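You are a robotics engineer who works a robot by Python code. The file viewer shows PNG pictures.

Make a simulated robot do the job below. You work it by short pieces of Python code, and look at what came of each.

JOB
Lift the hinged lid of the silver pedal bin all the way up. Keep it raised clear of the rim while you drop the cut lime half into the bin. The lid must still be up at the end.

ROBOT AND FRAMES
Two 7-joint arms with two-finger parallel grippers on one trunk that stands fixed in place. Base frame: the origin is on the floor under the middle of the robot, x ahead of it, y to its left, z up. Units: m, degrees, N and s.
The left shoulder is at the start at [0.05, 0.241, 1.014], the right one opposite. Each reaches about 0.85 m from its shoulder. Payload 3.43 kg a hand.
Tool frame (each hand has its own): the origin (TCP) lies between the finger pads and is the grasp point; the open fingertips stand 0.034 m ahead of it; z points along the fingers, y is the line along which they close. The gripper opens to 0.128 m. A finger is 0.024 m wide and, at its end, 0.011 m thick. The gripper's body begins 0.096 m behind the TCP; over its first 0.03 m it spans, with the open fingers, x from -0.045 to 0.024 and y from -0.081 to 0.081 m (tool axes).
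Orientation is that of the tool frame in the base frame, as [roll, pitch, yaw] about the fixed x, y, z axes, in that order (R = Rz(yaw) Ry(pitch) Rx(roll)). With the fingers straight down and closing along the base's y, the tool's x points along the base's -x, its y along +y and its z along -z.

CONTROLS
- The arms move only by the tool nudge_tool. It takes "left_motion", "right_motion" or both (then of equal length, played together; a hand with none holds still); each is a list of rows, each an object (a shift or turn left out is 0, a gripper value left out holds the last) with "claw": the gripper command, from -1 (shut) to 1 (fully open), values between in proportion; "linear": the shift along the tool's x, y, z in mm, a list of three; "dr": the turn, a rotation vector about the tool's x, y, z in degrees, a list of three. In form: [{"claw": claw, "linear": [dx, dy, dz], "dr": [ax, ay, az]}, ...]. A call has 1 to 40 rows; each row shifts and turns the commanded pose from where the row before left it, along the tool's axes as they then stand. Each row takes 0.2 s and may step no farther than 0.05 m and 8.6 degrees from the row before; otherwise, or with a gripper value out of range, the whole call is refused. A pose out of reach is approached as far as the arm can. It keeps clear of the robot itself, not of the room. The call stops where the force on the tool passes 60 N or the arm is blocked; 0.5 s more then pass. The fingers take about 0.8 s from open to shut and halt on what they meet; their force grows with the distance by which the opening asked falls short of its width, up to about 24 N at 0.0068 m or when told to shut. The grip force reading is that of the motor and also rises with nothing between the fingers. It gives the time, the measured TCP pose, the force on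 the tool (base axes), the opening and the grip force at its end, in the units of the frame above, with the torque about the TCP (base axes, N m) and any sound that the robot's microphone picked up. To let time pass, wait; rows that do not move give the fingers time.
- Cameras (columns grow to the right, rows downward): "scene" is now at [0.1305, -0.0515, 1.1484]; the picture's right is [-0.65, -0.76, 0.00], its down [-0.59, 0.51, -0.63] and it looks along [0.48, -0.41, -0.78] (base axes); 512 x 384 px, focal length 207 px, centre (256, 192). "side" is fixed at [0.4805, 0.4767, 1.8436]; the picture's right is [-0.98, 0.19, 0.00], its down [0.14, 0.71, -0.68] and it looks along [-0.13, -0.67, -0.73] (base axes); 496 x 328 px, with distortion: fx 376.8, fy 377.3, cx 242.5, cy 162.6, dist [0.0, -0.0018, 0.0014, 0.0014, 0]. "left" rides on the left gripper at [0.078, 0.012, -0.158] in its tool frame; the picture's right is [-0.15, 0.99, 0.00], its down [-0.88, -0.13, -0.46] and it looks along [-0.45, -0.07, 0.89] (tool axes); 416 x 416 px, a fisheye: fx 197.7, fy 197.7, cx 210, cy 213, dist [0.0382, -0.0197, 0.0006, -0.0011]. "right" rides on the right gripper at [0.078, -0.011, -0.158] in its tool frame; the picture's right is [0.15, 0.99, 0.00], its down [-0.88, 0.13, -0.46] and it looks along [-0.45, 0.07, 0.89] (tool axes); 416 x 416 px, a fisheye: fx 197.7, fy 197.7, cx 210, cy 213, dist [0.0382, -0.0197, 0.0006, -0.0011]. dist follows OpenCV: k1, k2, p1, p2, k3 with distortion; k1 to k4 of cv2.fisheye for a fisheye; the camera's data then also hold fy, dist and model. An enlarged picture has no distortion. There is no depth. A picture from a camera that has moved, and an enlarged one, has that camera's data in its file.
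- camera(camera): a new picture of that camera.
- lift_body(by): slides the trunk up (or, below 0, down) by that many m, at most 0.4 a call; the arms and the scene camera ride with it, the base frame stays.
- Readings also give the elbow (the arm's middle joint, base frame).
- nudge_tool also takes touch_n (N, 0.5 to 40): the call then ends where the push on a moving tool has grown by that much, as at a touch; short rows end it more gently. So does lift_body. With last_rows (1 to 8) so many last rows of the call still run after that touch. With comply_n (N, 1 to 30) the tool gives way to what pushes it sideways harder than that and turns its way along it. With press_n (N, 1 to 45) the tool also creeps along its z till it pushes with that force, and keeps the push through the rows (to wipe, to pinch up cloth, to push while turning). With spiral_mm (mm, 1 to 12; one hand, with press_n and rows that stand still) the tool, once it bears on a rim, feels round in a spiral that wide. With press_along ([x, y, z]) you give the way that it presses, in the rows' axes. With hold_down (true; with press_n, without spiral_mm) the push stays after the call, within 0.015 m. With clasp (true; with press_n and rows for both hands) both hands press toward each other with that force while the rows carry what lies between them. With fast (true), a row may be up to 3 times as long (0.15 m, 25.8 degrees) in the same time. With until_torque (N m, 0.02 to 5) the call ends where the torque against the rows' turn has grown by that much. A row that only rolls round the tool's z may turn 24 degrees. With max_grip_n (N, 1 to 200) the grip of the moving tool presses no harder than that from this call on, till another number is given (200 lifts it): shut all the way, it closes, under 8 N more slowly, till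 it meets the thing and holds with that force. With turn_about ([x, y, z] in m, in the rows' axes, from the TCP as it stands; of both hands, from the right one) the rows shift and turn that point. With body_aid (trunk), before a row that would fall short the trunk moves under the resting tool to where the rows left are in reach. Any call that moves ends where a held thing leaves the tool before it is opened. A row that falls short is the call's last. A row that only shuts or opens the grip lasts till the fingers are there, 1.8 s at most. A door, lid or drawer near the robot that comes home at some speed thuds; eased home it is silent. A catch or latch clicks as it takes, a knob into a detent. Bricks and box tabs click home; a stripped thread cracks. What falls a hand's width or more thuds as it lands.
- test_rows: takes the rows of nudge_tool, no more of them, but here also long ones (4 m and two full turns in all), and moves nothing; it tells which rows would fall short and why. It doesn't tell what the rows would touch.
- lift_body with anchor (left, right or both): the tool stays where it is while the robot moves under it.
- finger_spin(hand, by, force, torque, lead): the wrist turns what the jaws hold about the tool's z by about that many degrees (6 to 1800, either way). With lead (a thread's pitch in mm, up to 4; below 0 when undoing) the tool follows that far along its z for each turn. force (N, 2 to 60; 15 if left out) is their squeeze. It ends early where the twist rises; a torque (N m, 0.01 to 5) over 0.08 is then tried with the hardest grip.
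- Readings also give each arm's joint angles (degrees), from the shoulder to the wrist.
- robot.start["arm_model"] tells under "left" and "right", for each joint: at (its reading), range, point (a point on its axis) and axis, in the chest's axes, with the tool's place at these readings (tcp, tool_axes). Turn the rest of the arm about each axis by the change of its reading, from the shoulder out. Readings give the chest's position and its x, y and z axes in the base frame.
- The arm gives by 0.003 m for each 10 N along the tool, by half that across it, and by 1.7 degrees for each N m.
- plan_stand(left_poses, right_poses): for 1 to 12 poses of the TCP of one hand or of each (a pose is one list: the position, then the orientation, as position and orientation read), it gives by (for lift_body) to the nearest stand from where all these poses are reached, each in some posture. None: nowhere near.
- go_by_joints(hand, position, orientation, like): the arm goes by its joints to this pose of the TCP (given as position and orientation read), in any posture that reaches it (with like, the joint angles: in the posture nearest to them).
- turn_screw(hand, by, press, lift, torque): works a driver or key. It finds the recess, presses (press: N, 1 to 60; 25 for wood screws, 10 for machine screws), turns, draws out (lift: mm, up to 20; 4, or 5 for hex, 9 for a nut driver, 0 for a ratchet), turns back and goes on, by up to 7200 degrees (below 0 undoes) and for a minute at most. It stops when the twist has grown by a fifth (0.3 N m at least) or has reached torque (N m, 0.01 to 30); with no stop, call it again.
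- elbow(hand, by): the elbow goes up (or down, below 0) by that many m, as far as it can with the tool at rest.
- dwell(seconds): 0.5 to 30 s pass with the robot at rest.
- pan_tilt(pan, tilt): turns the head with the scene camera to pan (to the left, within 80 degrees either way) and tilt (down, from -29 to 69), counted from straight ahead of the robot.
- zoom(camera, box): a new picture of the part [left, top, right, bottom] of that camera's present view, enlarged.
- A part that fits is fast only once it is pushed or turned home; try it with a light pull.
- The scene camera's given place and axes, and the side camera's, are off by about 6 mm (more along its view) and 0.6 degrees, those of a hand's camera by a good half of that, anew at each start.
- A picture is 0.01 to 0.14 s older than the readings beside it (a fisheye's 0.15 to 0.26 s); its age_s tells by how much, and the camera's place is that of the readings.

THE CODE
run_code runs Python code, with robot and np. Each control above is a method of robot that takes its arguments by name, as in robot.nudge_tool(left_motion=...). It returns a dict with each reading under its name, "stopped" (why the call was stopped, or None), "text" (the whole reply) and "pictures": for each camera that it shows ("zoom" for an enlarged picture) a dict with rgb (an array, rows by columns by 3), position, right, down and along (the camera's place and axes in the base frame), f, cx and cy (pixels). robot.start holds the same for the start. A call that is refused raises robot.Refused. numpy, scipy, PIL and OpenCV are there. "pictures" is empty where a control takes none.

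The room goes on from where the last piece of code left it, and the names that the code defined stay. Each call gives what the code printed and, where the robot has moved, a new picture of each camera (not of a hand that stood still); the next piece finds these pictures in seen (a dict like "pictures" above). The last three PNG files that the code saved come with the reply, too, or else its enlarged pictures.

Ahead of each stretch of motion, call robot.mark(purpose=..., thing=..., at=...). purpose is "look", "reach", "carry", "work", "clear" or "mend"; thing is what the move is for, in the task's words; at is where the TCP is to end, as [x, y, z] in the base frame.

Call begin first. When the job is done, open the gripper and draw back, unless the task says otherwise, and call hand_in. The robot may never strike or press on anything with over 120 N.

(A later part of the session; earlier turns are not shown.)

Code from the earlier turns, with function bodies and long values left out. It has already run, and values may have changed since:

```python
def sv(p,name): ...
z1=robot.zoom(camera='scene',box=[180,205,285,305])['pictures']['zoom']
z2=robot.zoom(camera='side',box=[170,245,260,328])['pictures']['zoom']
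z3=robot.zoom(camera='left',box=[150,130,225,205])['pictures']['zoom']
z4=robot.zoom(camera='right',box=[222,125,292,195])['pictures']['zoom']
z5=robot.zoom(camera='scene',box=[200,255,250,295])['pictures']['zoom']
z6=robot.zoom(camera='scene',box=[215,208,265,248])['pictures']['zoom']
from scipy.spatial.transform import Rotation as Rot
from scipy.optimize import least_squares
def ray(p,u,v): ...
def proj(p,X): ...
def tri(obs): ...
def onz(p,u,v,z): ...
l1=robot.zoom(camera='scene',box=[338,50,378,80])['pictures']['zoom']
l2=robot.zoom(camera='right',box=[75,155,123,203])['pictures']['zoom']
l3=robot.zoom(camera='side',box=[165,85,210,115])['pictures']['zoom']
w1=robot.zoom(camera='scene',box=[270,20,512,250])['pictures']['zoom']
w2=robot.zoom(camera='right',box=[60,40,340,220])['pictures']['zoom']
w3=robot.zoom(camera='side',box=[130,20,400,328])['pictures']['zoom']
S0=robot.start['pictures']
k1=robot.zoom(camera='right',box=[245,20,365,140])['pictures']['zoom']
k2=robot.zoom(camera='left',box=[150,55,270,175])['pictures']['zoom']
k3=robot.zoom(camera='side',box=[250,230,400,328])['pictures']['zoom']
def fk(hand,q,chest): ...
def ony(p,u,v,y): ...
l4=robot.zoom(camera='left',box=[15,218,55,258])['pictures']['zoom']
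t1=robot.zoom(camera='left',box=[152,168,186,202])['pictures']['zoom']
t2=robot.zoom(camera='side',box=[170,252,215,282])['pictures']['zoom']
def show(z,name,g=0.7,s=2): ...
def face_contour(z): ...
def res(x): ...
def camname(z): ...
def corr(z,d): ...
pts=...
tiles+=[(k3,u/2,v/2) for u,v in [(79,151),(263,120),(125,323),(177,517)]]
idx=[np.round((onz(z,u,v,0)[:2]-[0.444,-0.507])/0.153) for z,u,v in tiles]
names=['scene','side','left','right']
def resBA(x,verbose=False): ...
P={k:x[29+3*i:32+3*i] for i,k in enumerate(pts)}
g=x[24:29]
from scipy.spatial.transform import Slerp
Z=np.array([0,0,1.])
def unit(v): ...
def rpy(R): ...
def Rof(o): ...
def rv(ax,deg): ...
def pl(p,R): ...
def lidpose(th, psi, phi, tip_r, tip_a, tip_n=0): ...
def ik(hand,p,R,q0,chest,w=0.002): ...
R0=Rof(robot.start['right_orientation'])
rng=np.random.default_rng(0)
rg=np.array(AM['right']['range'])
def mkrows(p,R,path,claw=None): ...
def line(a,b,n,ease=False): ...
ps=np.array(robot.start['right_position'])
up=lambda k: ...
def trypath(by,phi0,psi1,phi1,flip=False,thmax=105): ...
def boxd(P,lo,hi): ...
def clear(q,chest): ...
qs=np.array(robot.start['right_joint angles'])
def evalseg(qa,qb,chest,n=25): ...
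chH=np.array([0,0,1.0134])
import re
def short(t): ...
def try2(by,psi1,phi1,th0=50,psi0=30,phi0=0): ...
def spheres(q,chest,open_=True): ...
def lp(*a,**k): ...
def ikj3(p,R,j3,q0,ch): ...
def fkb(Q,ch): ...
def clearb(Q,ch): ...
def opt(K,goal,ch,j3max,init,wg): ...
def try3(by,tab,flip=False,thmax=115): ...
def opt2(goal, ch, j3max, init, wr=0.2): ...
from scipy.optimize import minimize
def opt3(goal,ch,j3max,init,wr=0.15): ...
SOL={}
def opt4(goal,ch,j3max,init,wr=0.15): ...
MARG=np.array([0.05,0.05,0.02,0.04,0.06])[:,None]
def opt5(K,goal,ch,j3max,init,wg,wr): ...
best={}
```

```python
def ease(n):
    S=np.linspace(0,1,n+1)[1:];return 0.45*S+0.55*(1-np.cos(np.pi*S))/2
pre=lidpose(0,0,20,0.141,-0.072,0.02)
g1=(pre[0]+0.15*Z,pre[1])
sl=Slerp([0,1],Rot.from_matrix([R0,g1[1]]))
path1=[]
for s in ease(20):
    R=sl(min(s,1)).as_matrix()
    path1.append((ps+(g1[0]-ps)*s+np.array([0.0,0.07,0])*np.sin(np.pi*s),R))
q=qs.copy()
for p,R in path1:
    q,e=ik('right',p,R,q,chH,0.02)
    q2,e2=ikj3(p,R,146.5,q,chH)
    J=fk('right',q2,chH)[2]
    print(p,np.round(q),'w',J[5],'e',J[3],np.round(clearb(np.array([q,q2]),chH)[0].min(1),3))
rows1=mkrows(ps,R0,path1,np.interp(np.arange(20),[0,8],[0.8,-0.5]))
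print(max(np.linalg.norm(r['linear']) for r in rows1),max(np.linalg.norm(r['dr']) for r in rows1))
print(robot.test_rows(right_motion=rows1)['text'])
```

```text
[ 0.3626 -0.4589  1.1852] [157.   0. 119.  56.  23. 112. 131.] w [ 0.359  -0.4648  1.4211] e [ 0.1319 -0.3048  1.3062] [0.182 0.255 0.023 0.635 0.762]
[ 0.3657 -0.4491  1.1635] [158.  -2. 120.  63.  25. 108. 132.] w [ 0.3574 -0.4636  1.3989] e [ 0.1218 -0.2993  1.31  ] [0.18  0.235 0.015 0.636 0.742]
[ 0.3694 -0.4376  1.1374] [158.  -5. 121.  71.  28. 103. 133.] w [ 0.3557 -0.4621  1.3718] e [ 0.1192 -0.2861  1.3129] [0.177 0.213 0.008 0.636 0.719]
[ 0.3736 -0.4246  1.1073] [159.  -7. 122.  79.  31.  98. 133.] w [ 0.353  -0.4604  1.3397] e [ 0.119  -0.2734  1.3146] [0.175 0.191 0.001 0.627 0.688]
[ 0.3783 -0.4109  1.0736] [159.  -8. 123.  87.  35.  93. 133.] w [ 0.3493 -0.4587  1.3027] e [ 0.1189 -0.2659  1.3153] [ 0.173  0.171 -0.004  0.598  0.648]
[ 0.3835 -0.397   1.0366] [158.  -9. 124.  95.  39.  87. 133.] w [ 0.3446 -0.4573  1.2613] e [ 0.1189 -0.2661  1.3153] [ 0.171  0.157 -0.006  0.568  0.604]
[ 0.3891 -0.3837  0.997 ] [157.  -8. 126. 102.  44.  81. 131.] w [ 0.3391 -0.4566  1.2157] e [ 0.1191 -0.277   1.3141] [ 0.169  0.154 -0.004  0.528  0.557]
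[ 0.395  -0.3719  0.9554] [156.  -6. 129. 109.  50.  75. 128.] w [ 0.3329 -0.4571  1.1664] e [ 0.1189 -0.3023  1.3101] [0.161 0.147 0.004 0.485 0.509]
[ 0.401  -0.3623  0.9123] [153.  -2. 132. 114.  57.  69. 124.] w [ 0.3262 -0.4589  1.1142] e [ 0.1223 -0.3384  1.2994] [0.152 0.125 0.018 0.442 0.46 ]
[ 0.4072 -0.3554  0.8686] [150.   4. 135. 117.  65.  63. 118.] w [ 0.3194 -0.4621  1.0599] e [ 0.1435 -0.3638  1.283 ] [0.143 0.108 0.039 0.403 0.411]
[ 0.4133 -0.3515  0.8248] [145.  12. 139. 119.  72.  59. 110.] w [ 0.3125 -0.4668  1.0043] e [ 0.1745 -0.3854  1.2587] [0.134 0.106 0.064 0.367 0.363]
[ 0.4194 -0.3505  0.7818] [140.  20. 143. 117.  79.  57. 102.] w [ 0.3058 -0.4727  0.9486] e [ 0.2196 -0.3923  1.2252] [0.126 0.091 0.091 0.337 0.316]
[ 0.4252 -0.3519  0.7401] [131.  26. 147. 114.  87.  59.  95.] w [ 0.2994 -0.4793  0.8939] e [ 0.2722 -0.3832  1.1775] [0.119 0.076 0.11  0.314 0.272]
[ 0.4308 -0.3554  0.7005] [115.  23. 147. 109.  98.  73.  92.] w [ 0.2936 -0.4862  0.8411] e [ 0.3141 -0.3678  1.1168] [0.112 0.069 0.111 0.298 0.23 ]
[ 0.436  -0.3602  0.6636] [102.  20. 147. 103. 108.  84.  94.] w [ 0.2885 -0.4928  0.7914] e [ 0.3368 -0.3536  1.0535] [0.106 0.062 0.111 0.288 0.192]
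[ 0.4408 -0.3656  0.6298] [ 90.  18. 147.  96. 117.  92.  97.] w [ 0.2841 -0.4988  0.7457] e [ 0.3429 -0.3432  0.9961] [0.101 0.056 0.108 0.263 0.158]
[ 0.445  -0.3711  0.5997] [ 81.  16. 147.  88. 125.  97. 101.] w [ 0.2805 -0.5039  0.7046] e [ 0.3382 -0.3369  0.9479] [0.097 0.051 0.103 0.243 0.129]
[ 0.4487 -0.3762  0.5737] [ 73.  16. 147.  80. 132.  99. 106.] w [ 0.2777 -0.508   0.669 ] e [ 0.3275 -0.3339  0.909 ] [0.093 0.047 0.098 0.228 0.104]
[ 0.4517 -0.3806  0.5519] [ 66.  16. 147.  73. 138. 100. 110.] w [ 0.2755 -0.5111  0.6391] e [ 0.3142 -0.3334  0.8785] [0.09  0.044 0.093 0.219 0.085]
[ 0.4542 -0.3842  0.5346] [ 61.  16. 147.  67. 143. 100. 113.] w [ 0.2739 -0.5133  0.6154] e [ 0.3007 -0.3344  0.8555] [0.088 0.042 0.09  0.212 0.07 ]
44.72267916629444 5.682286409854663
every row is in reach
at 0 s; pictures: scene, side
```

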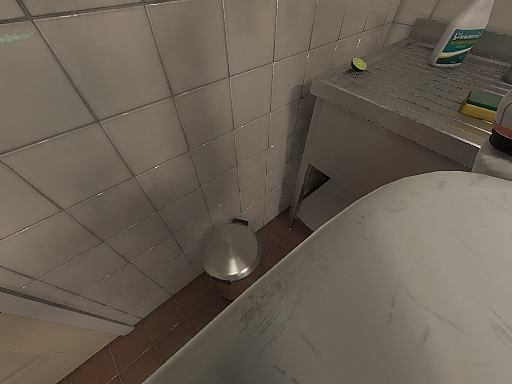

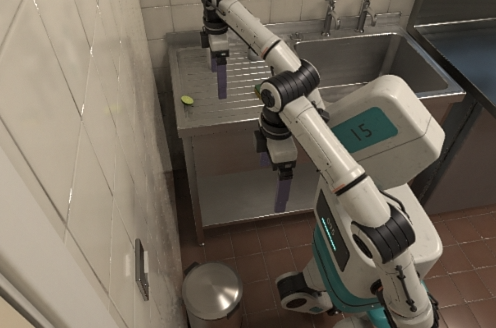

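```python
path1=[(ps+(g1[0]-ps)*s+np.array([0.0,0.055,0])*np.sin(np.pi*min(s,1)**1.4),sl(min(s,1)).as_matrix()) for s in ease(20)]
rows1=mkrows(ps,R0,path1,np.interp(np.arange(20),[0,8],[0.8,-0.5]))
t=robot.test_rows(right_motion=rows1)['text'];print(t)
assert 'every row' in t
robot.mark(purpose='reach',thing='hinged lid of the silver pedal bin',at=[float(v) for v in pre[0]])
last=robot.nudge_tool(right_motion=rows1);print(last['text'])
def cur(): return np.array(last['right_position']),Rof(last['right_orientation'])
print(g1[0],rpy(g1[1]))
```

```text
every row is in reach
time: 4.5
left_position: [0.3015, -0.0474, 1.2023]
left_orientation: [-180.0, 0.2, -179.9]
left_contact_force: [0.2, 0.9, -0.8]
left_ft_torque: [-0.01, 0.0, 0.04]
left_grip_width: 0.128
left_grasp_force: 0.1
left_joint angles: [157.6, -7.4, -107.2, 49.0, -21.5, 115.2, -117.7]
left_elbow: [0.1705, 0.1811, 1.29]
right_position: [0.4563, -0.3847, 0.5341]
right_orientation: [109.7, 0.0, 125.3]
right_contact_force: [0.1, 0.9, -0.5]
right_ft_torque: [0.0, 0.01, 0.01]
right_grip_width: 0.0319
right_grasp_force: 0.0
right_joint angles: [60.9, 15.7, 146.9, 66.2, 143.6, 99.8, 113.6]
right_elbow: [0.2972, -0.3338, 0.8545]
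right joints allow a turn about the tool's z of: [50.0, -290.0]
trunk travel left (down, up): [-0.185, 0.216]
chest position: [0.0002, -0.0007, 1.0129]
chest axes: [[1.0, 0.0, -0.0001], [0.0, 1.0, 0.0], [0.0001, 0.0, 1.0]]
head pan, tilt: [-40.4, 51.2]
[ 0.4542 -0.3842  0.5346] [110.       0.     125.5976]
at 4 s; pictures: scene, right, side
```

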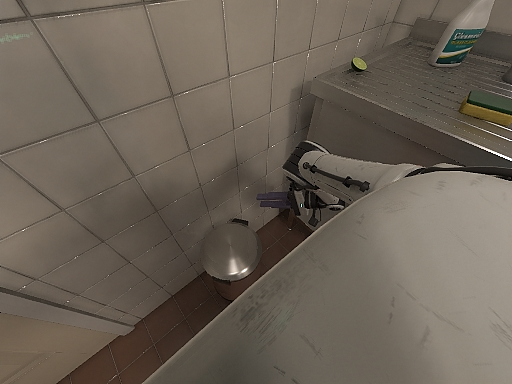

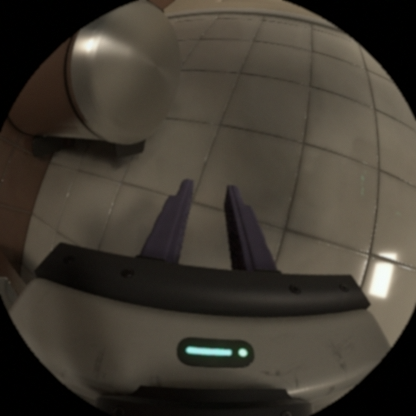

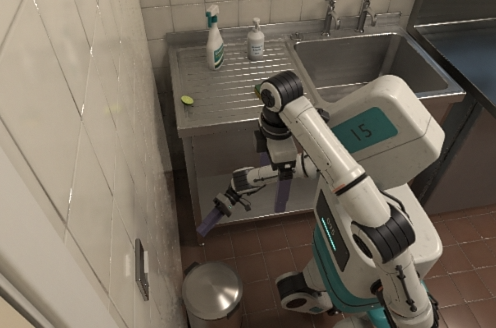

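```python
S1=dict(seen)
a1=robot.zoom(camera='right',box=[80,100,160,180])['pictures']['zoom']
a2=robot.zoom(camera='right',box=[70,5,190,125])['pictures']['zoom']
a3=robot.zoom(camera='right',box=[168,160,252,244])['pictures']['zoom']
a4=robot.zoom(camera='scene',box=[215,180,295,240])['pictures']['zoom']
a5=robot.zoom(camera='side',box=[160,205,265,275])['pictures']['zoom']
show(a1,'z0.png',0.5);show(a2,'z1.png',0.55);show(a3,'z2.png',0.5)
for z in (a1,a2): print({k:2*proj(z,P[k])[0] for k in ('apex','tabN','tabW','hA','hB')})
```

```text
{'apex': array([ 713.2451, -153.9844]), 'tabN': array([469.7142, 668.6059]), 'tabW': array([680.4551, 626.2741]), 'hA': array([  673.4044, -1082.5659]), 'hB': array([  275.6552, -1656.4523])}
{'apex': array([734.0529, 515.7757]), 'tabN': array([661.1578, 761.9981]), 'tabW': array([724.2379, 749.3271]), 'hA': array([722.1275, 237.8274]), 'hB': array([603.0709,  66.0484])}
at 4 s; pictures: z0.png, z1.png, z2.png
```

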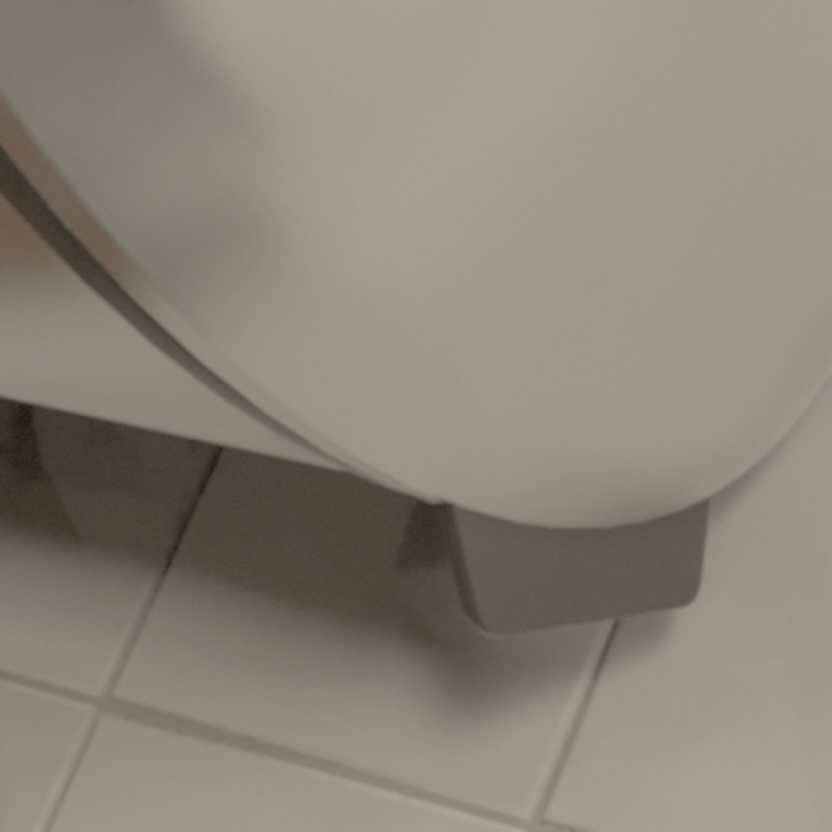

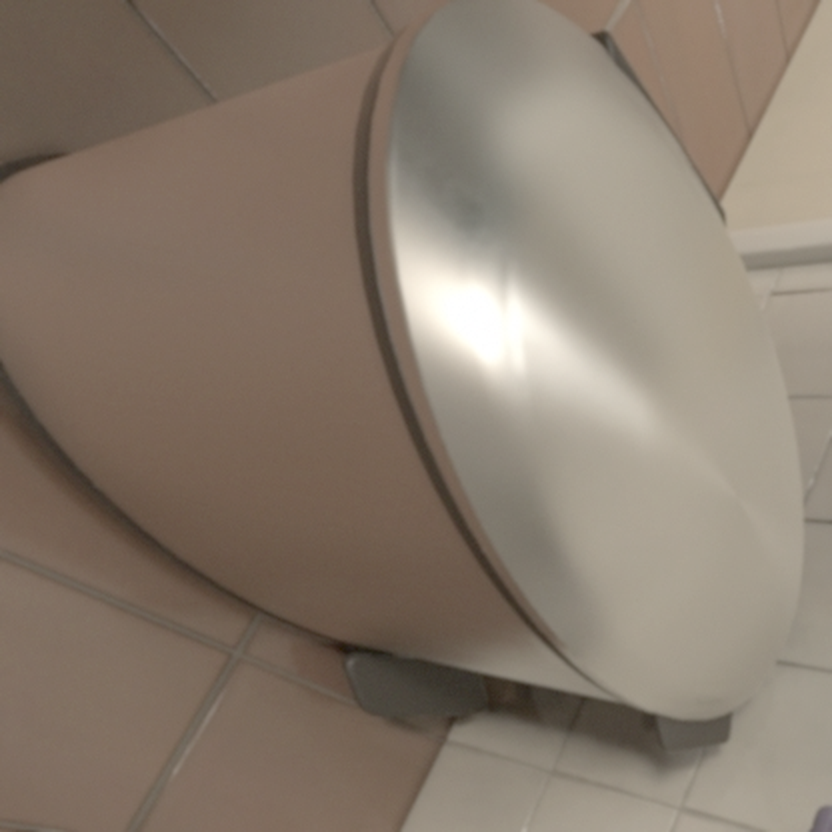

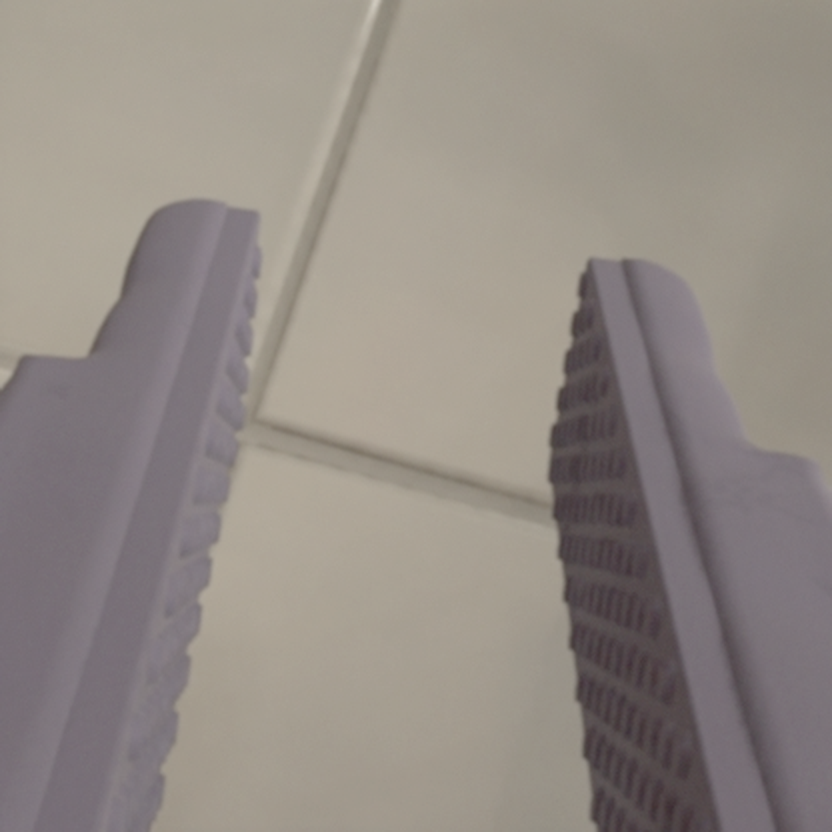

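```python
pose1=cur()
robot.mark(purpose='reach',thing='hinged lid of the silver pedal bin',at=[float(v) for v in pre[0]])
last=robot.lift_body(by=-0.15);print(last['text'])
pose2=cur()
b1=robot.zoom(camera='right',box=[150,110,260,220])['pictures']['zoom']
b2=robot.zoom(camera='right',box=[120,0,280,160])['pictures']['zoom']
b3=robot.zoom(camera='scene',box=[175,165,315,285])['pictures']['zoom']
show(b1,'z0.png',0.5);show(b2,'z1.png',0.55);show(b3,'z2.png',0.6)
for z in (b1,b2,b3): print({k:2*proj(z,P[k])[0] for k in ('apex','tabN','tabW','hA','hB')})
```

```text
time: 6.9
left_position: [0.3023, -0.0475, 1.0526]
left_orientation: [-179.9, 0.2, -179.9]
left_contact_force: [0.0, 0.8, -0.2]
left_ft_torque: [-0.02, 0.04, -0.01]
left_grip_width: 0.128
left_grasp_force: 0.1
left_joint angles: [157.4, -7.3, -107.0, 49.2, -21.7, 115.2, -117.5]
left_elbow: [0.175, 0.184, 1.1428]
right_position: [0.4554, -0.3838, 0.3838]
right_orientation: [109.8, 0.1, 125.3]
right_contact_force: [-0.7, -0.4, -0.3]
right_ft_torque: [-0.01, 0.01, 0.03]
right_grip_width: 0.0319
right_grasp_force: 0.3
right_joint angles: [60.9, 15.6, 146.8, 66.3, 143.6, 99.7, 113.5]
right_elbow: [0.2987, -0.3324, 0.7061]
trunk travel left (down, up): [-0.035, 0.366]
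chest position: [-0.0006, 0.0001, 0.8635]
chest axes: [[1.0, 0.0, -0.0001], [0.0, 1.0, 0.0001], [0.0001, -0.0001, 1.0]]
head pan, tilt: [-40.4, 51.2]
{'apex': array([ 849.17  , -331.9223]), 'tabN': array([411.6045, 586.7994]), 'tabW': array([522.2488, 507.3842]), 'hA': array([  899.9869, -1429.5505]), 'hB': array([  846.3597, -2232.296 ])}
{'apex': array([728.6573, 391.0652]), 'tabN': array([630.7067, 596.7245]), 'tabW': array([655.4748, 578.9471]), 'hA': array([740.0329, 145.357 ]), 'hB': array([728.0283, -34.3406])}
{'apex': array([406.5829, 380.927 ]), 'tabN': array([541.0336, 220.8199]), 'tabW': array([437.5794, 200.3083]), 'hA': array([267.3879, 611.6526]), 'hB': array([398.1893, 649.0556])}
at 7 s; pictures: scene, right, left, side, z0.png, z1.png, z2.png
```

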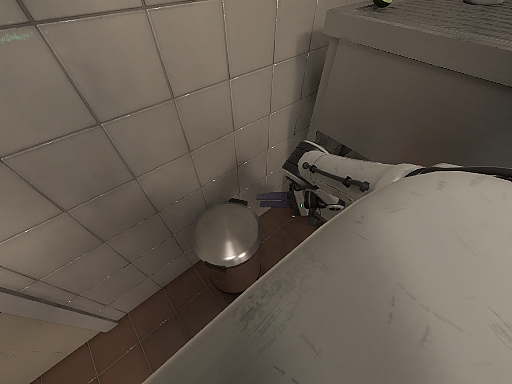

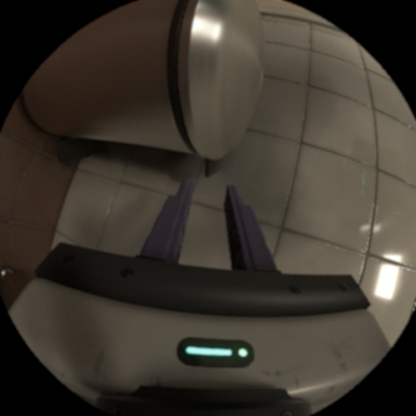

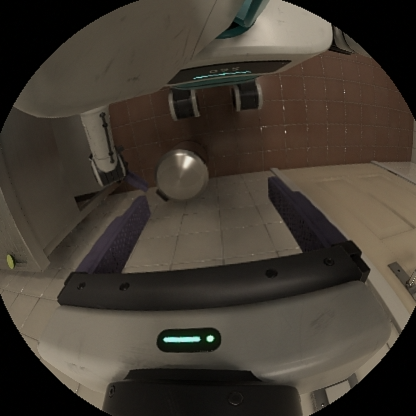

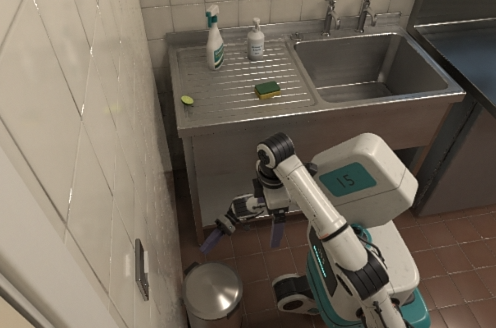

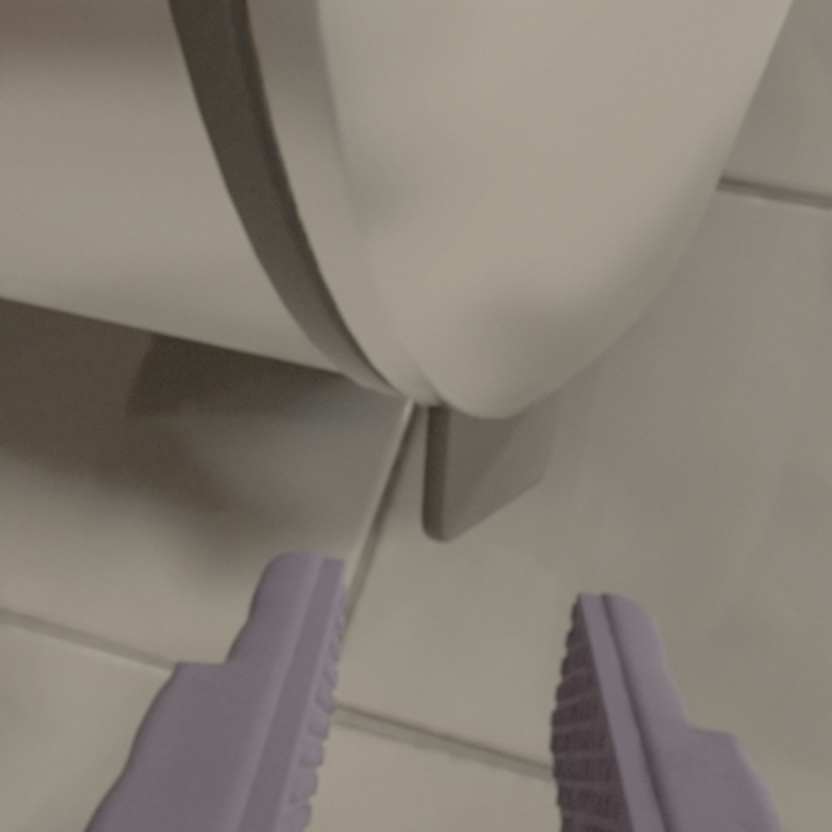

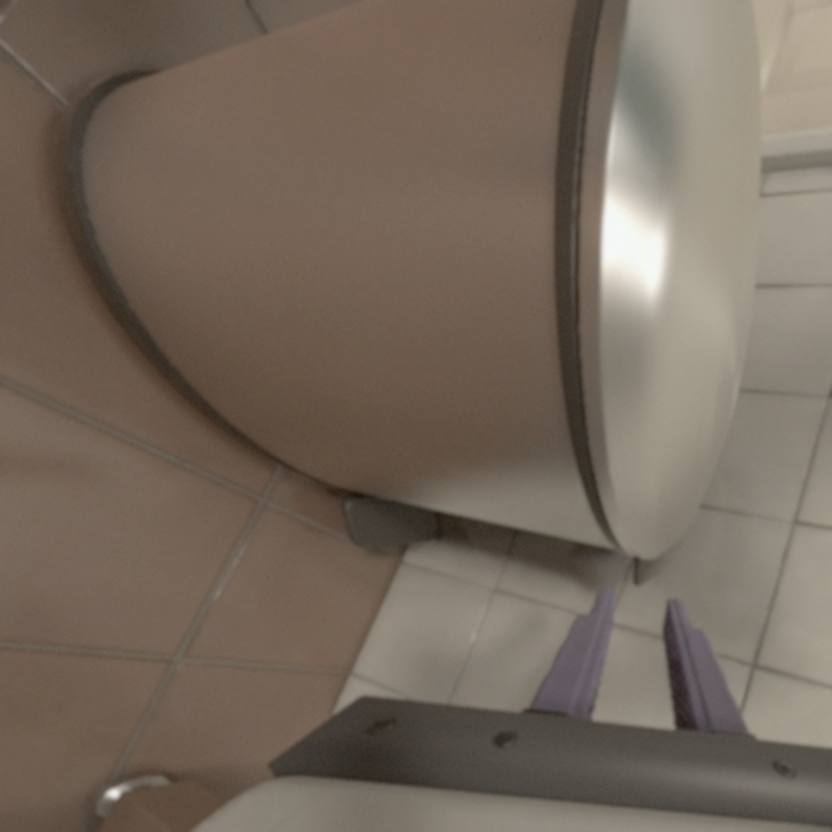

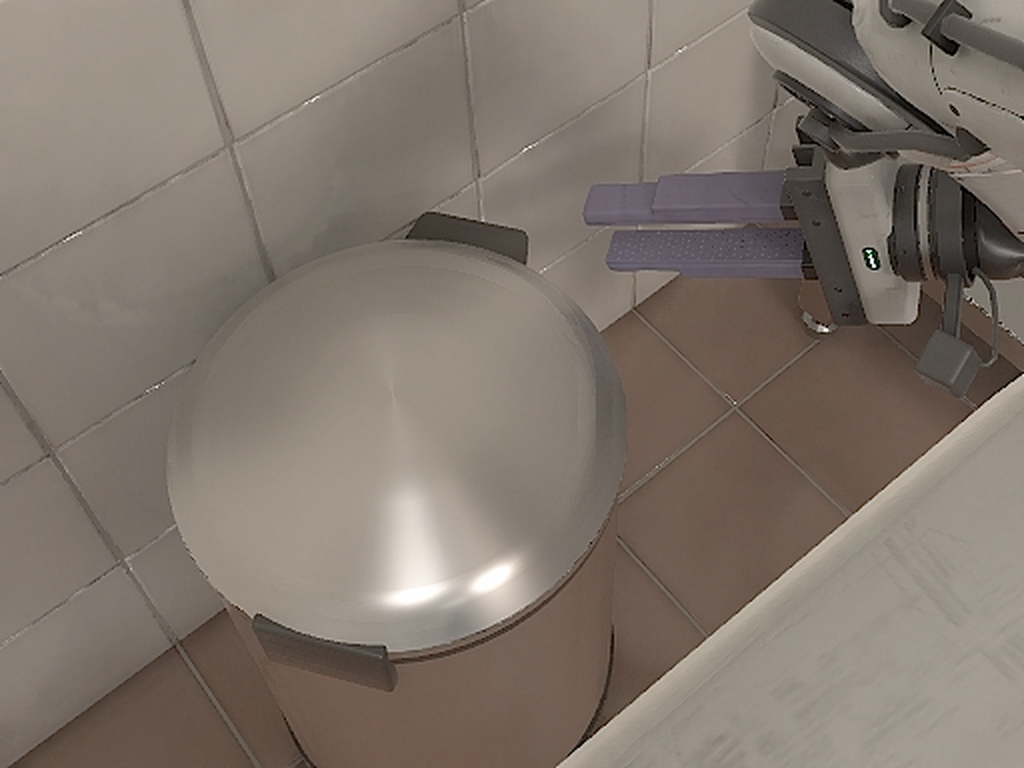

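```python
p,R=pose2
for y in (-0.017,0.017): print('finger corner pred',2*proj(b1,p+R@np.array([0.012,y,0.034]))[0])
print('seen (343,560),(579,594)')
print('tabN',tri([(a1,244,315),(b1,224,269)]),'tabW',tri([(a1,347,301),(b1,270,241)]))
print('tabN+',tri([(a1,244,315),(b1,224,269),(z4,55,270)]))
print('root N',tri([(a1,226,252),(b1,224,204)]))
print('apex',tri([(a2,365,251),(z4,213,240.5)]))
# lid's lower edge circle
e1=[(a1,u/2,v/2) for u,v in [(0,148),(100,263),(200,360),(300,437)]]+[(a2,u/2,v/2) for u,v in [(392,45),(372,130),(370,230),(389,340),(428,450),(485,555)]]
e2=[(b1,u/2,v/2) for u,v in [(246,0),(265,110),(296,215),(340,318),(385,378)]]+[(b2,u/2,v/2) for u,v in [(603,5),(587,120),(579,260),(583,400),(597,490)]]
def fres(x):
    o=[]
    for z,u,v in e1+e2:
        t=np.linspace(0,2*np.pi,3000);Pc=np.c_[x[0]+x[3]*np.cos(t),x[1]+x[3]*np.sin(t),np.full_like(t,x[2])]
        oo,d=ray(z,u,v);X=oo+d*(x[2]-oo[2])/d[2]
        rad=unit(np.r_[X[:2]-x[:2],0]);tan=np.cross(Z,rad);n=unit(np.cross(tan,d))
        o.append((np.linalg.norm(X[:2]-x[:2])-x[3])*abs(n@rad))
    return np.array(o)
r=least_squares(fres,[0.455,-0.205,0.355,0.123]);print(r.x,np.round(r.fun,4))
c1=robot.zoom(camera='left',box=[115,135,220,215])['pictures']['zoom']
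c2=robot.zoom(camera='scene',box=[222,182,282,222])['pictures']['zoom']
c3_=robot.zoom(camera='side',box=[175,225,250,280])['pictures']['zoom']
show(c1,'z0.png',0.55);show(c2,'z1.png',0.55);show(c3_,'z2.png',0.6)
```

```text
finger corner pred [341.1983 581.8345]
finger corner pred [566.1428 613.4021]
seen (343,560),(579,594)
tabN (array([ 0.5085, -0.3366,  0.3576]), array([0.0008, 0.0008])) tabW (array([ 0.5645, -0.2999,  0.3558]), array([0.0001, 0.0001]))
tabN+ (array([ 0.5128, -0.3341,  0.3553]), array([0.0025, 0.0009, 0.0023]))
root N (array([ 0.4912, -0.32  ,  0.3557]), array([0.0004, 0.0004]))
apex (array([ 0.4594, -0.1921,  0.3773]), array([0.0024, 0.0024]))
[ 0.4505 -0.2033  0.3494  0.1232] [-0.0002 -0.0003 -0.0001  0.0005  0.0003 -0.0005 -0.0001  0.0004  0.0004 -0.0003 -0.0004  0.0001 -0.     -0.0001 -0.0003  0.     -0.0002 -0.0001  0.0004
  0.0005]
at 7 s; pictures: z0.png, z1.png, z2.png
```

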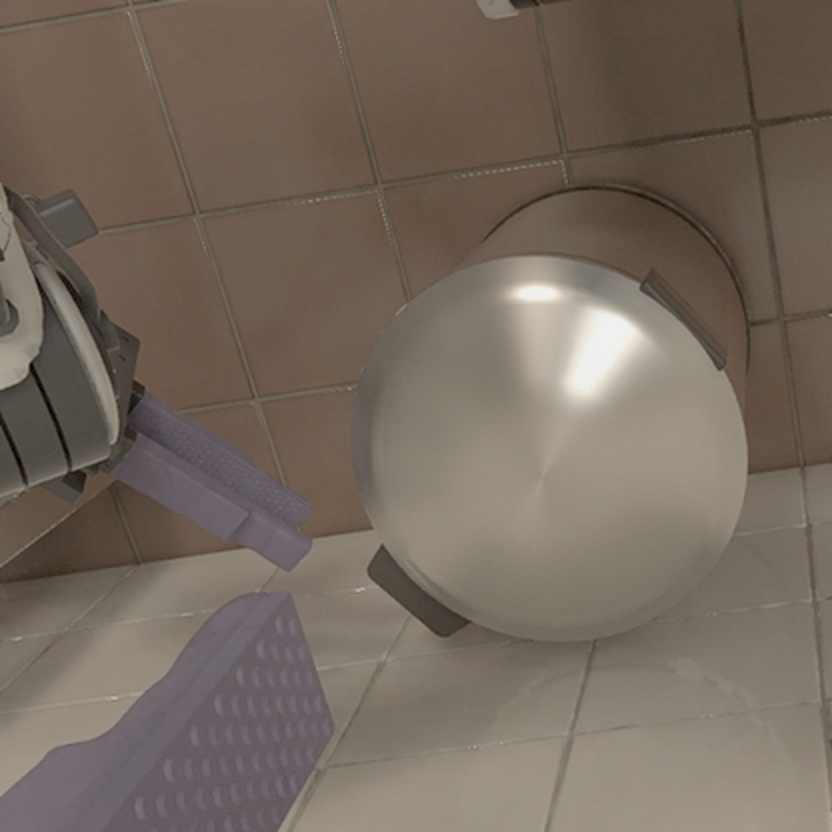

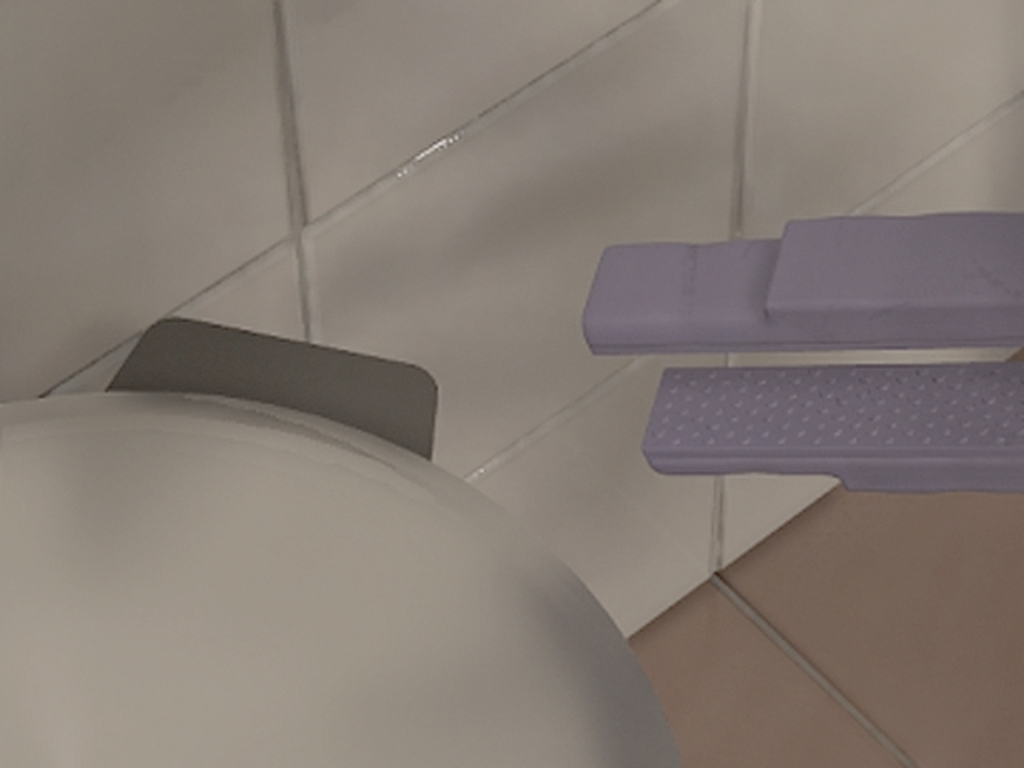

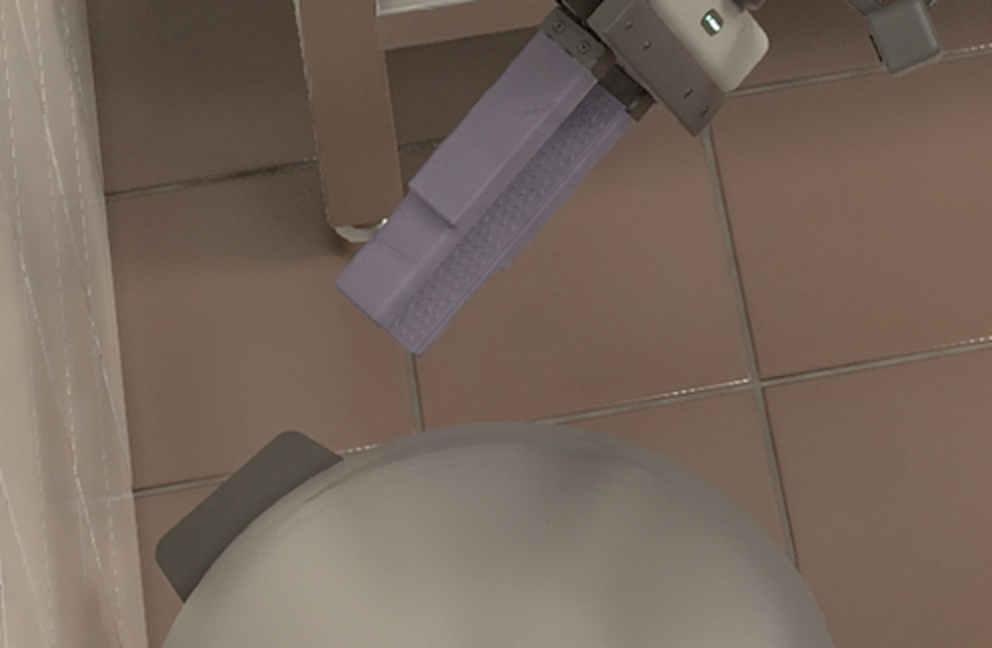

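```python
def corr2(z,d):
    q=dict(z);M=np.c_[z['right'],z['down'],z['along']];M2=M@Rot.from_rotvec(d[3:]).as_matrix()
    q['position']=z['position']+M@d[:3];q['right'],q['down'],q['along']=M2.T
    return q
for nm,L in {'scene':[z1,z5,z6,l1,w1,a4,b3,c2],'side':[z2,l3,w3,k3,t2,a5,c3_],'left':[z3,k2,l4,t1,c1,S0['left']],'right':[z4,l2,w2,k1,a1,a2,a3,b1,b2]}.items():
    for z in L:z['cam']=nm
pts2={k:list(v) for k,v in pts.items()}
pts2['apex']+=[(c1,271,240.5),(b3,196.5,194)]
pts2['tabN']+=[(a1,244,315),(b1,224,269),(c1,183.5,286),(c2,215.5,186.5),(c3_,145,215.5)]
pts2['tabW']+=[(a1,347,301),(b1,270,241),(c1,222,318),(c2,82,160),(c3_,78,274)]
pts2['hA']+=[(b3,127,312),(c1,363,182)]
pts2['hB']+=[(b3,192,329),(c1,324,139.5)]
pts2['rootN']=[(a1,226,252),(b1,224,204)]
known=[(b1,171.5,280,pose2,(1,-1)),(b1,289.5,297,pose2,(1,1)),(c2,297,177,pose2,(1,1)),(c2,321.5,222,pose2,(1,-1)),(c2,333.5,184,pose2,(-1,-1)),(c3_,208,176,pose2,(1,-1)),(c1,155,250,pose2,(1,-1))]
nP=len(pts2)
def resB(x):
    D={n:x[6*i:6*i+6] for i,n in enumerate(names)};out=[];cache={}
    def cz(z):
        if id(z) not in cache:cache[id(z)]=corr2(z,D[z['cam']])
        return cache[id(z)]
    for n in names:
        s=1 if n in('scene','side') else 0.6
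        out+=list(D[n][:3]/(0.004*s))+list(D[n][3:]/np.radians(0.4*s))
    g=x[24:29]
    for (z,u,v),ij in zip(tiles,idx):
        X=np.r_[g[:2]+np.array([[1,-g[4]],[g[4],1]])@(ij*g[2:4]),0]
        o,d=ray(cz(z),u,v);out+=list(np.cross(X-o,d)/0.003)
    for i,(k,obs) in enumerate(pts2.items()):
        X=x[29+3*i:32+3*i]
        for z,u,v in obs:
            o,d=ray(cz(z),u,v);out+=list(np.cross(X-o,d)/(0.001 if k in('apex','lime','rootN') else 0.0015 if k!='sink' else 0.004))
    for z,u,v,(p,R),(sx,sy) in known:
        X=p+R@np.array([0.012*sx,0.018*sy,0.034]);o,d=ray(cz(z),u,v);out+=list(np.cross(X-o,d)/0.0008)
    return np.array(out)
x0=np.r_[np.zeros(24),g,np.concatenate([tri(o)[0] for o in pts2.values()])]
r=least_squares(resB,x0,loss='soft_l1',x_scale=0.003,max_nfev=25);x=r.x
D1={n:x[6*i:6*i+6] for i,n in enumerate(names)}
for n in names:print(n,D1[n][:3],np.degrees(D1[n][3:]))
P2={k:x[29+3*i:32+3*i] for i,k in enumerate(pts2)}
cz=lambda z:corr2(z,D1[z['cam']])
for k in P2:print(k,P2[k],tri([(cz(z),u,v) for z,u,v in pts2[k]])[1])
print(np.linalg.norm(r.fun[-21:].reshape(-1,3),axis=1)*0.8)
e1=[(cz(z),u,v) for z,u,v in e1];e2=[(cz(z),u,v) for z,u,v in e2]
r=least_squares(fres,[0.455,-0.205,0.355,0.123]);print('rim',r.x,np.std(r.fun))
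print('U',unit((P2['tabN']+P2['tabW']-P2['hA']-P2['hB'])),unit(P2['tabW']-P2['tabN']))
h1=robot.zoom(camera='scene',box=[195,248,240,282])['pictures']['zoom'];h1['cam']='scene'
h2=robot.zoom(camera='side',box=[215,296,250,322])['pictures']['zoom'];h2['cam']='side'
h3=robot.zoom(camera='left',box=[185,143,213,171])['pictures']['zoom'];h3['cam']='left'
show(h1,'z0.png',0.5);show(h2,'z1.png',0.5);show(h3,'z2.png',0.5)
```

```text
scene [-0.0034 -0.0017 -0.004 ] [0.3903 0.2302 0.0139]
side [ 0.0042 -0.0006 -0.0047] [-0.5125  0.1372 -0.397 ]
left [0.0006 0.0003 0.0025] [-0.2339  0.1463  0.1819]
right [0.0002 0.0014 0.0081] [-0.0909 -0.4363 -0.0009]
apex [ 0.4628 -0.2025  0.3899] [0.0012 0.0008 0.0009 0.0006 0.002  0.0011]
lime [ 0.4593 -0.7453  0.9105] [0.0004 0.0004 0.0003 0.0007]
tabN [ 0.519  -0.3377  0.353 ] [0.0007 0.0003 0.0012 0.0015 0.0012 0.0017 0.0002 0.0002 0.0003]
tabW [ 0.5722 -0.3004  0.352 ] [0.0009 0.0011 0.0011 0.0031 0.0008 0.001  0.0008 0.0009 0.001 ]
hA [ 0.4184 -0.083   0.3579] [0.0006 0.0003 0.0005 0.0006 0.0011 0.0008]
hB [ 0.3628 -0.1213  0.3565] [0.0014 0.0018 0.0031 0.0013 0.0011 0.0007]
sink [ 0.5114 -0.5939  0.8939] [0.0022 0.0029 0.0049]
rootN [ 0.4977 -0.3216  0.3533] [0.0004 0.0004]
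[0.6954 1.084  1.0382 1.6214 0.5475 0.4938 4.1991]
rim [ 0.4579 -0.205   0.3479  0.1233] 0.00034096286699055
U [ 0.5814 -0.8134 -0.0176] [ 0.8185  0.5742 -0.0159]
at 7 s; pictures: z0.png, z1.png, z2.png
```

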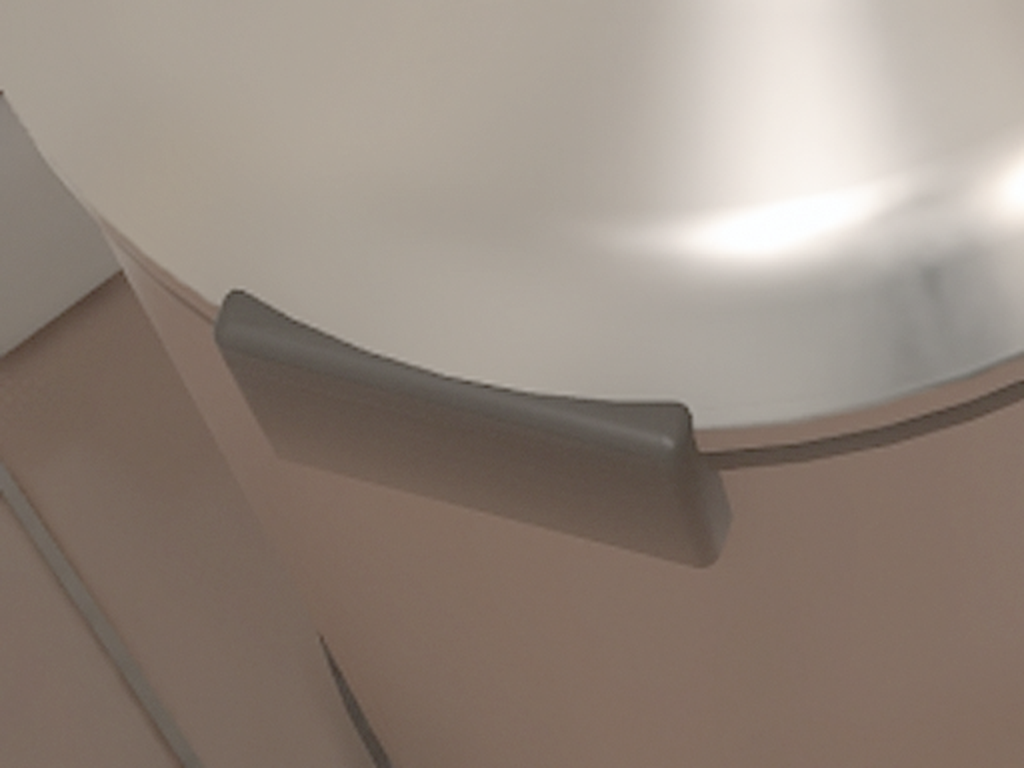

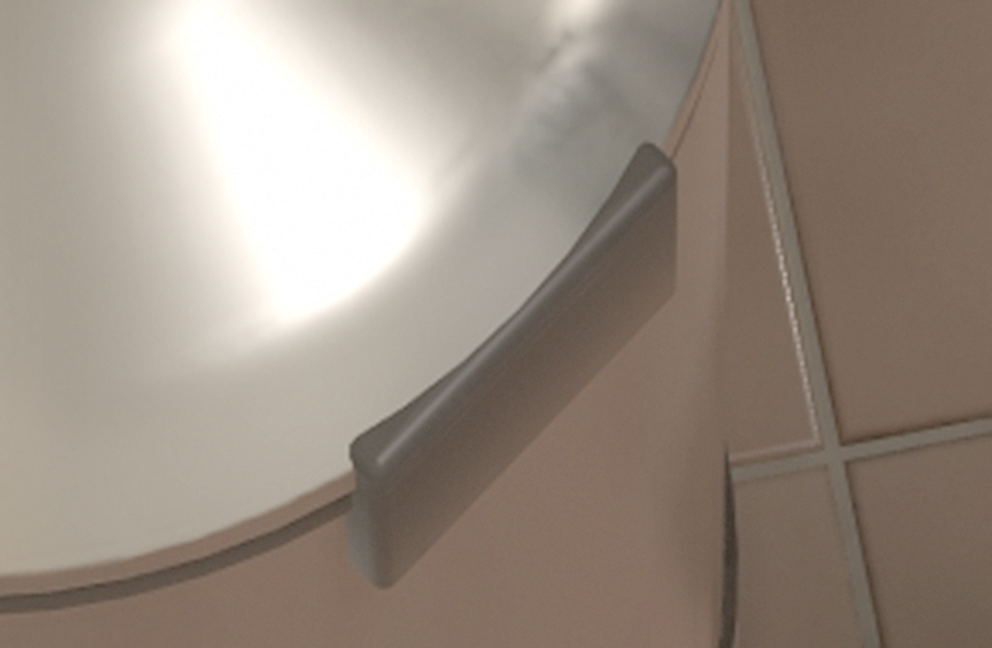

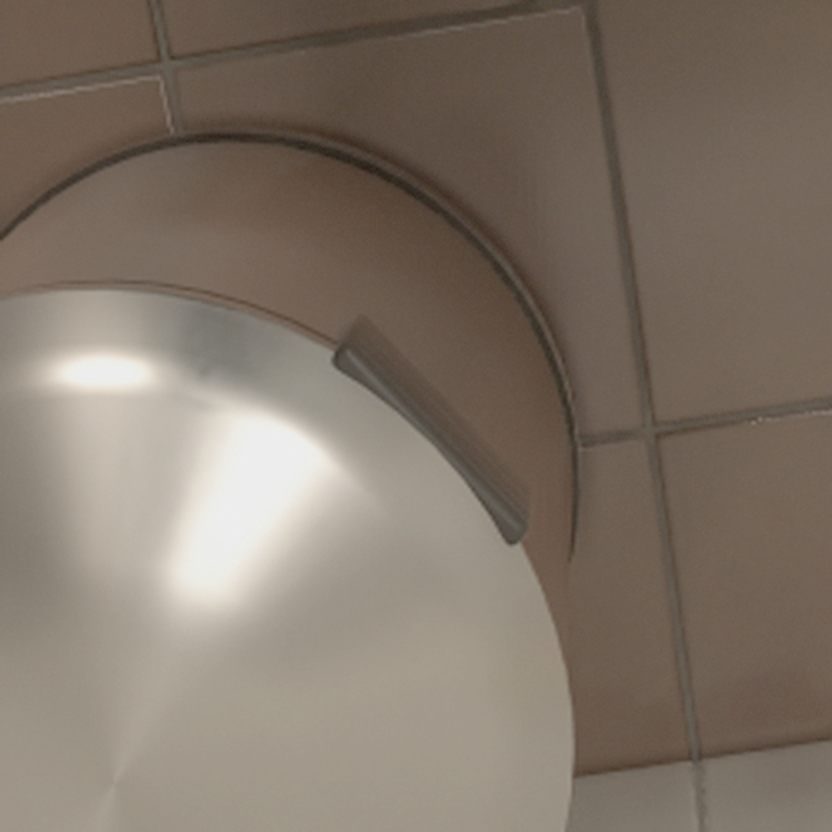

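```python
from scipy.interpolate import PchipInterpolator as Pch
C=np.array([0.458,-0.205,0.352]);U=unit([0.578,-0.816,0]);A=np.cross(Z,U);HG=C-0.1215*U-0.003*Z
fpsi=Pch([0,7,35,62,80,100,115],[0,1,26,34,27,15,10]);fphi=Pch([0,7,35,62,80,100,115],[20,19,9,-13,-30,-48,-58])
fer=Pch([0,7,30,115],[0.1395,0.1395,0.136,0.136])
def arc(th,L=0.02,dn=0.0,ea=-0.03):
    psi,phi=np.radians(fpsi(th)),np.radians(fphi(th))
    t=np.cos(psi)*A-np.sin(psi)*U;x=np.cross(Z,t);z=np.cos(phi)*t-np.sin(phi)*Z
    R=np.c_[x,np.cross(z,x),z];p=C+fer(th)*U+ea*A+dn*Z+(L-0.034)*z
    M=rv(-A,th);return HG+M@(p-HG),M@R
k0=arc(0,dn=0.003)
pin=line(cur(),k0,5,True)
ths=np.arange(4,113,4)
t=robot.test_rows(right_motion=mkrows(*cur(),pin+[arc(t) for t in ths]))['text'];print(t)
print(k0[0],cur()[1].T@(k0[0]-cur()[0]))
m_=re.search(r'row (\d+)',t);print('first short theta',ths[int(m_.group(1))-6] if m_ else None)
assert (not m_) or int(m_.group(1))>27
robot.mark(purpose='reach',thing='hinged lid of the silver pedal bin',at=[float(v) for v in k0[0]])
last=robot.nudge_tool(right_motion=mkrows(*cur(),pin));print(last['text'])
pose3=cur()
d1=robot.zoom(camera='right',box=[150,135,270,255])['pictures']['zoom'];d1['cam']='right'
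d2=robot.zoom(camera='scene',box=[215,182,275,222])['pictures']['zoom'];d2['cam']='scene'
d3=robot.zoom(camera='left',box=[135,165,185,215])['pictures']['zoom'];d3['cam']='left'
show(d1,'z0.png',0.5);show(d2,'z1.png',0.55);show(d3,'z2.png',0.55)
```

```text
right hand would fall short: row 30, 31, 32, 33 (row 30: the arm would meet the robot's body; short by 0.015 m and 4.0 degrees; another posture of the arm reaches the last pose; with body_aid the robot looks for a place from which the rows are in reach)
[ 0.5034 -0.3438  0.3598] [ 0.005  -0.0015  0.0668]
first short theta 100
time: 8.3
left_position: [0.3022, -0.0474, 1.0523]
left_orientation: [-180.0, 0.1, -179.9]
left_contact_force: [-0.1, -0.6, 0.3]
left_ft_torque: [-0.01, 0.01, 0.01]
left_grip_width: 0.128
left_grasp_force: 0.1
left_joint angles: [157.4, -7.3, -107.0, 49.3, -21.7, 115.1, -117.5]
left_elbow: [0.175, 0.184, 1.1428]
right_position: [0.5028, -0.3446, 0.3606]
right_orientation: [110.2, 0.1, 125.6]
right_contact_force: [-0.5, -0.1, 0.4]
right_ft_torque: [0.03, -0.01, 0.02]
right_grip_width: 0.0319
right_grasp_force: 0.0
right_joint angles: [59.1, 11.2, 147.8, 57.5, 147.5, 90.0, 116.6]
right_elbow: [0.2964, -0.313, 0.6939]
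right joints allow a turn about the tool's z of: [50.0, -290.0]
trunk travel left (down, up): [-0.035, 0.366]
chest position: [-0.0006, 0.0001, 0.8635]
chest axes: [[1.0, 0.0, 0.0], [0.0, 1.0, 0.0], [0.0, 0.0, 1.0]]
head pan, tilt: [-40.4, 51.2]
at 8 s; pictures: scene, right, side, z0.png, z1.png, z2.png
```

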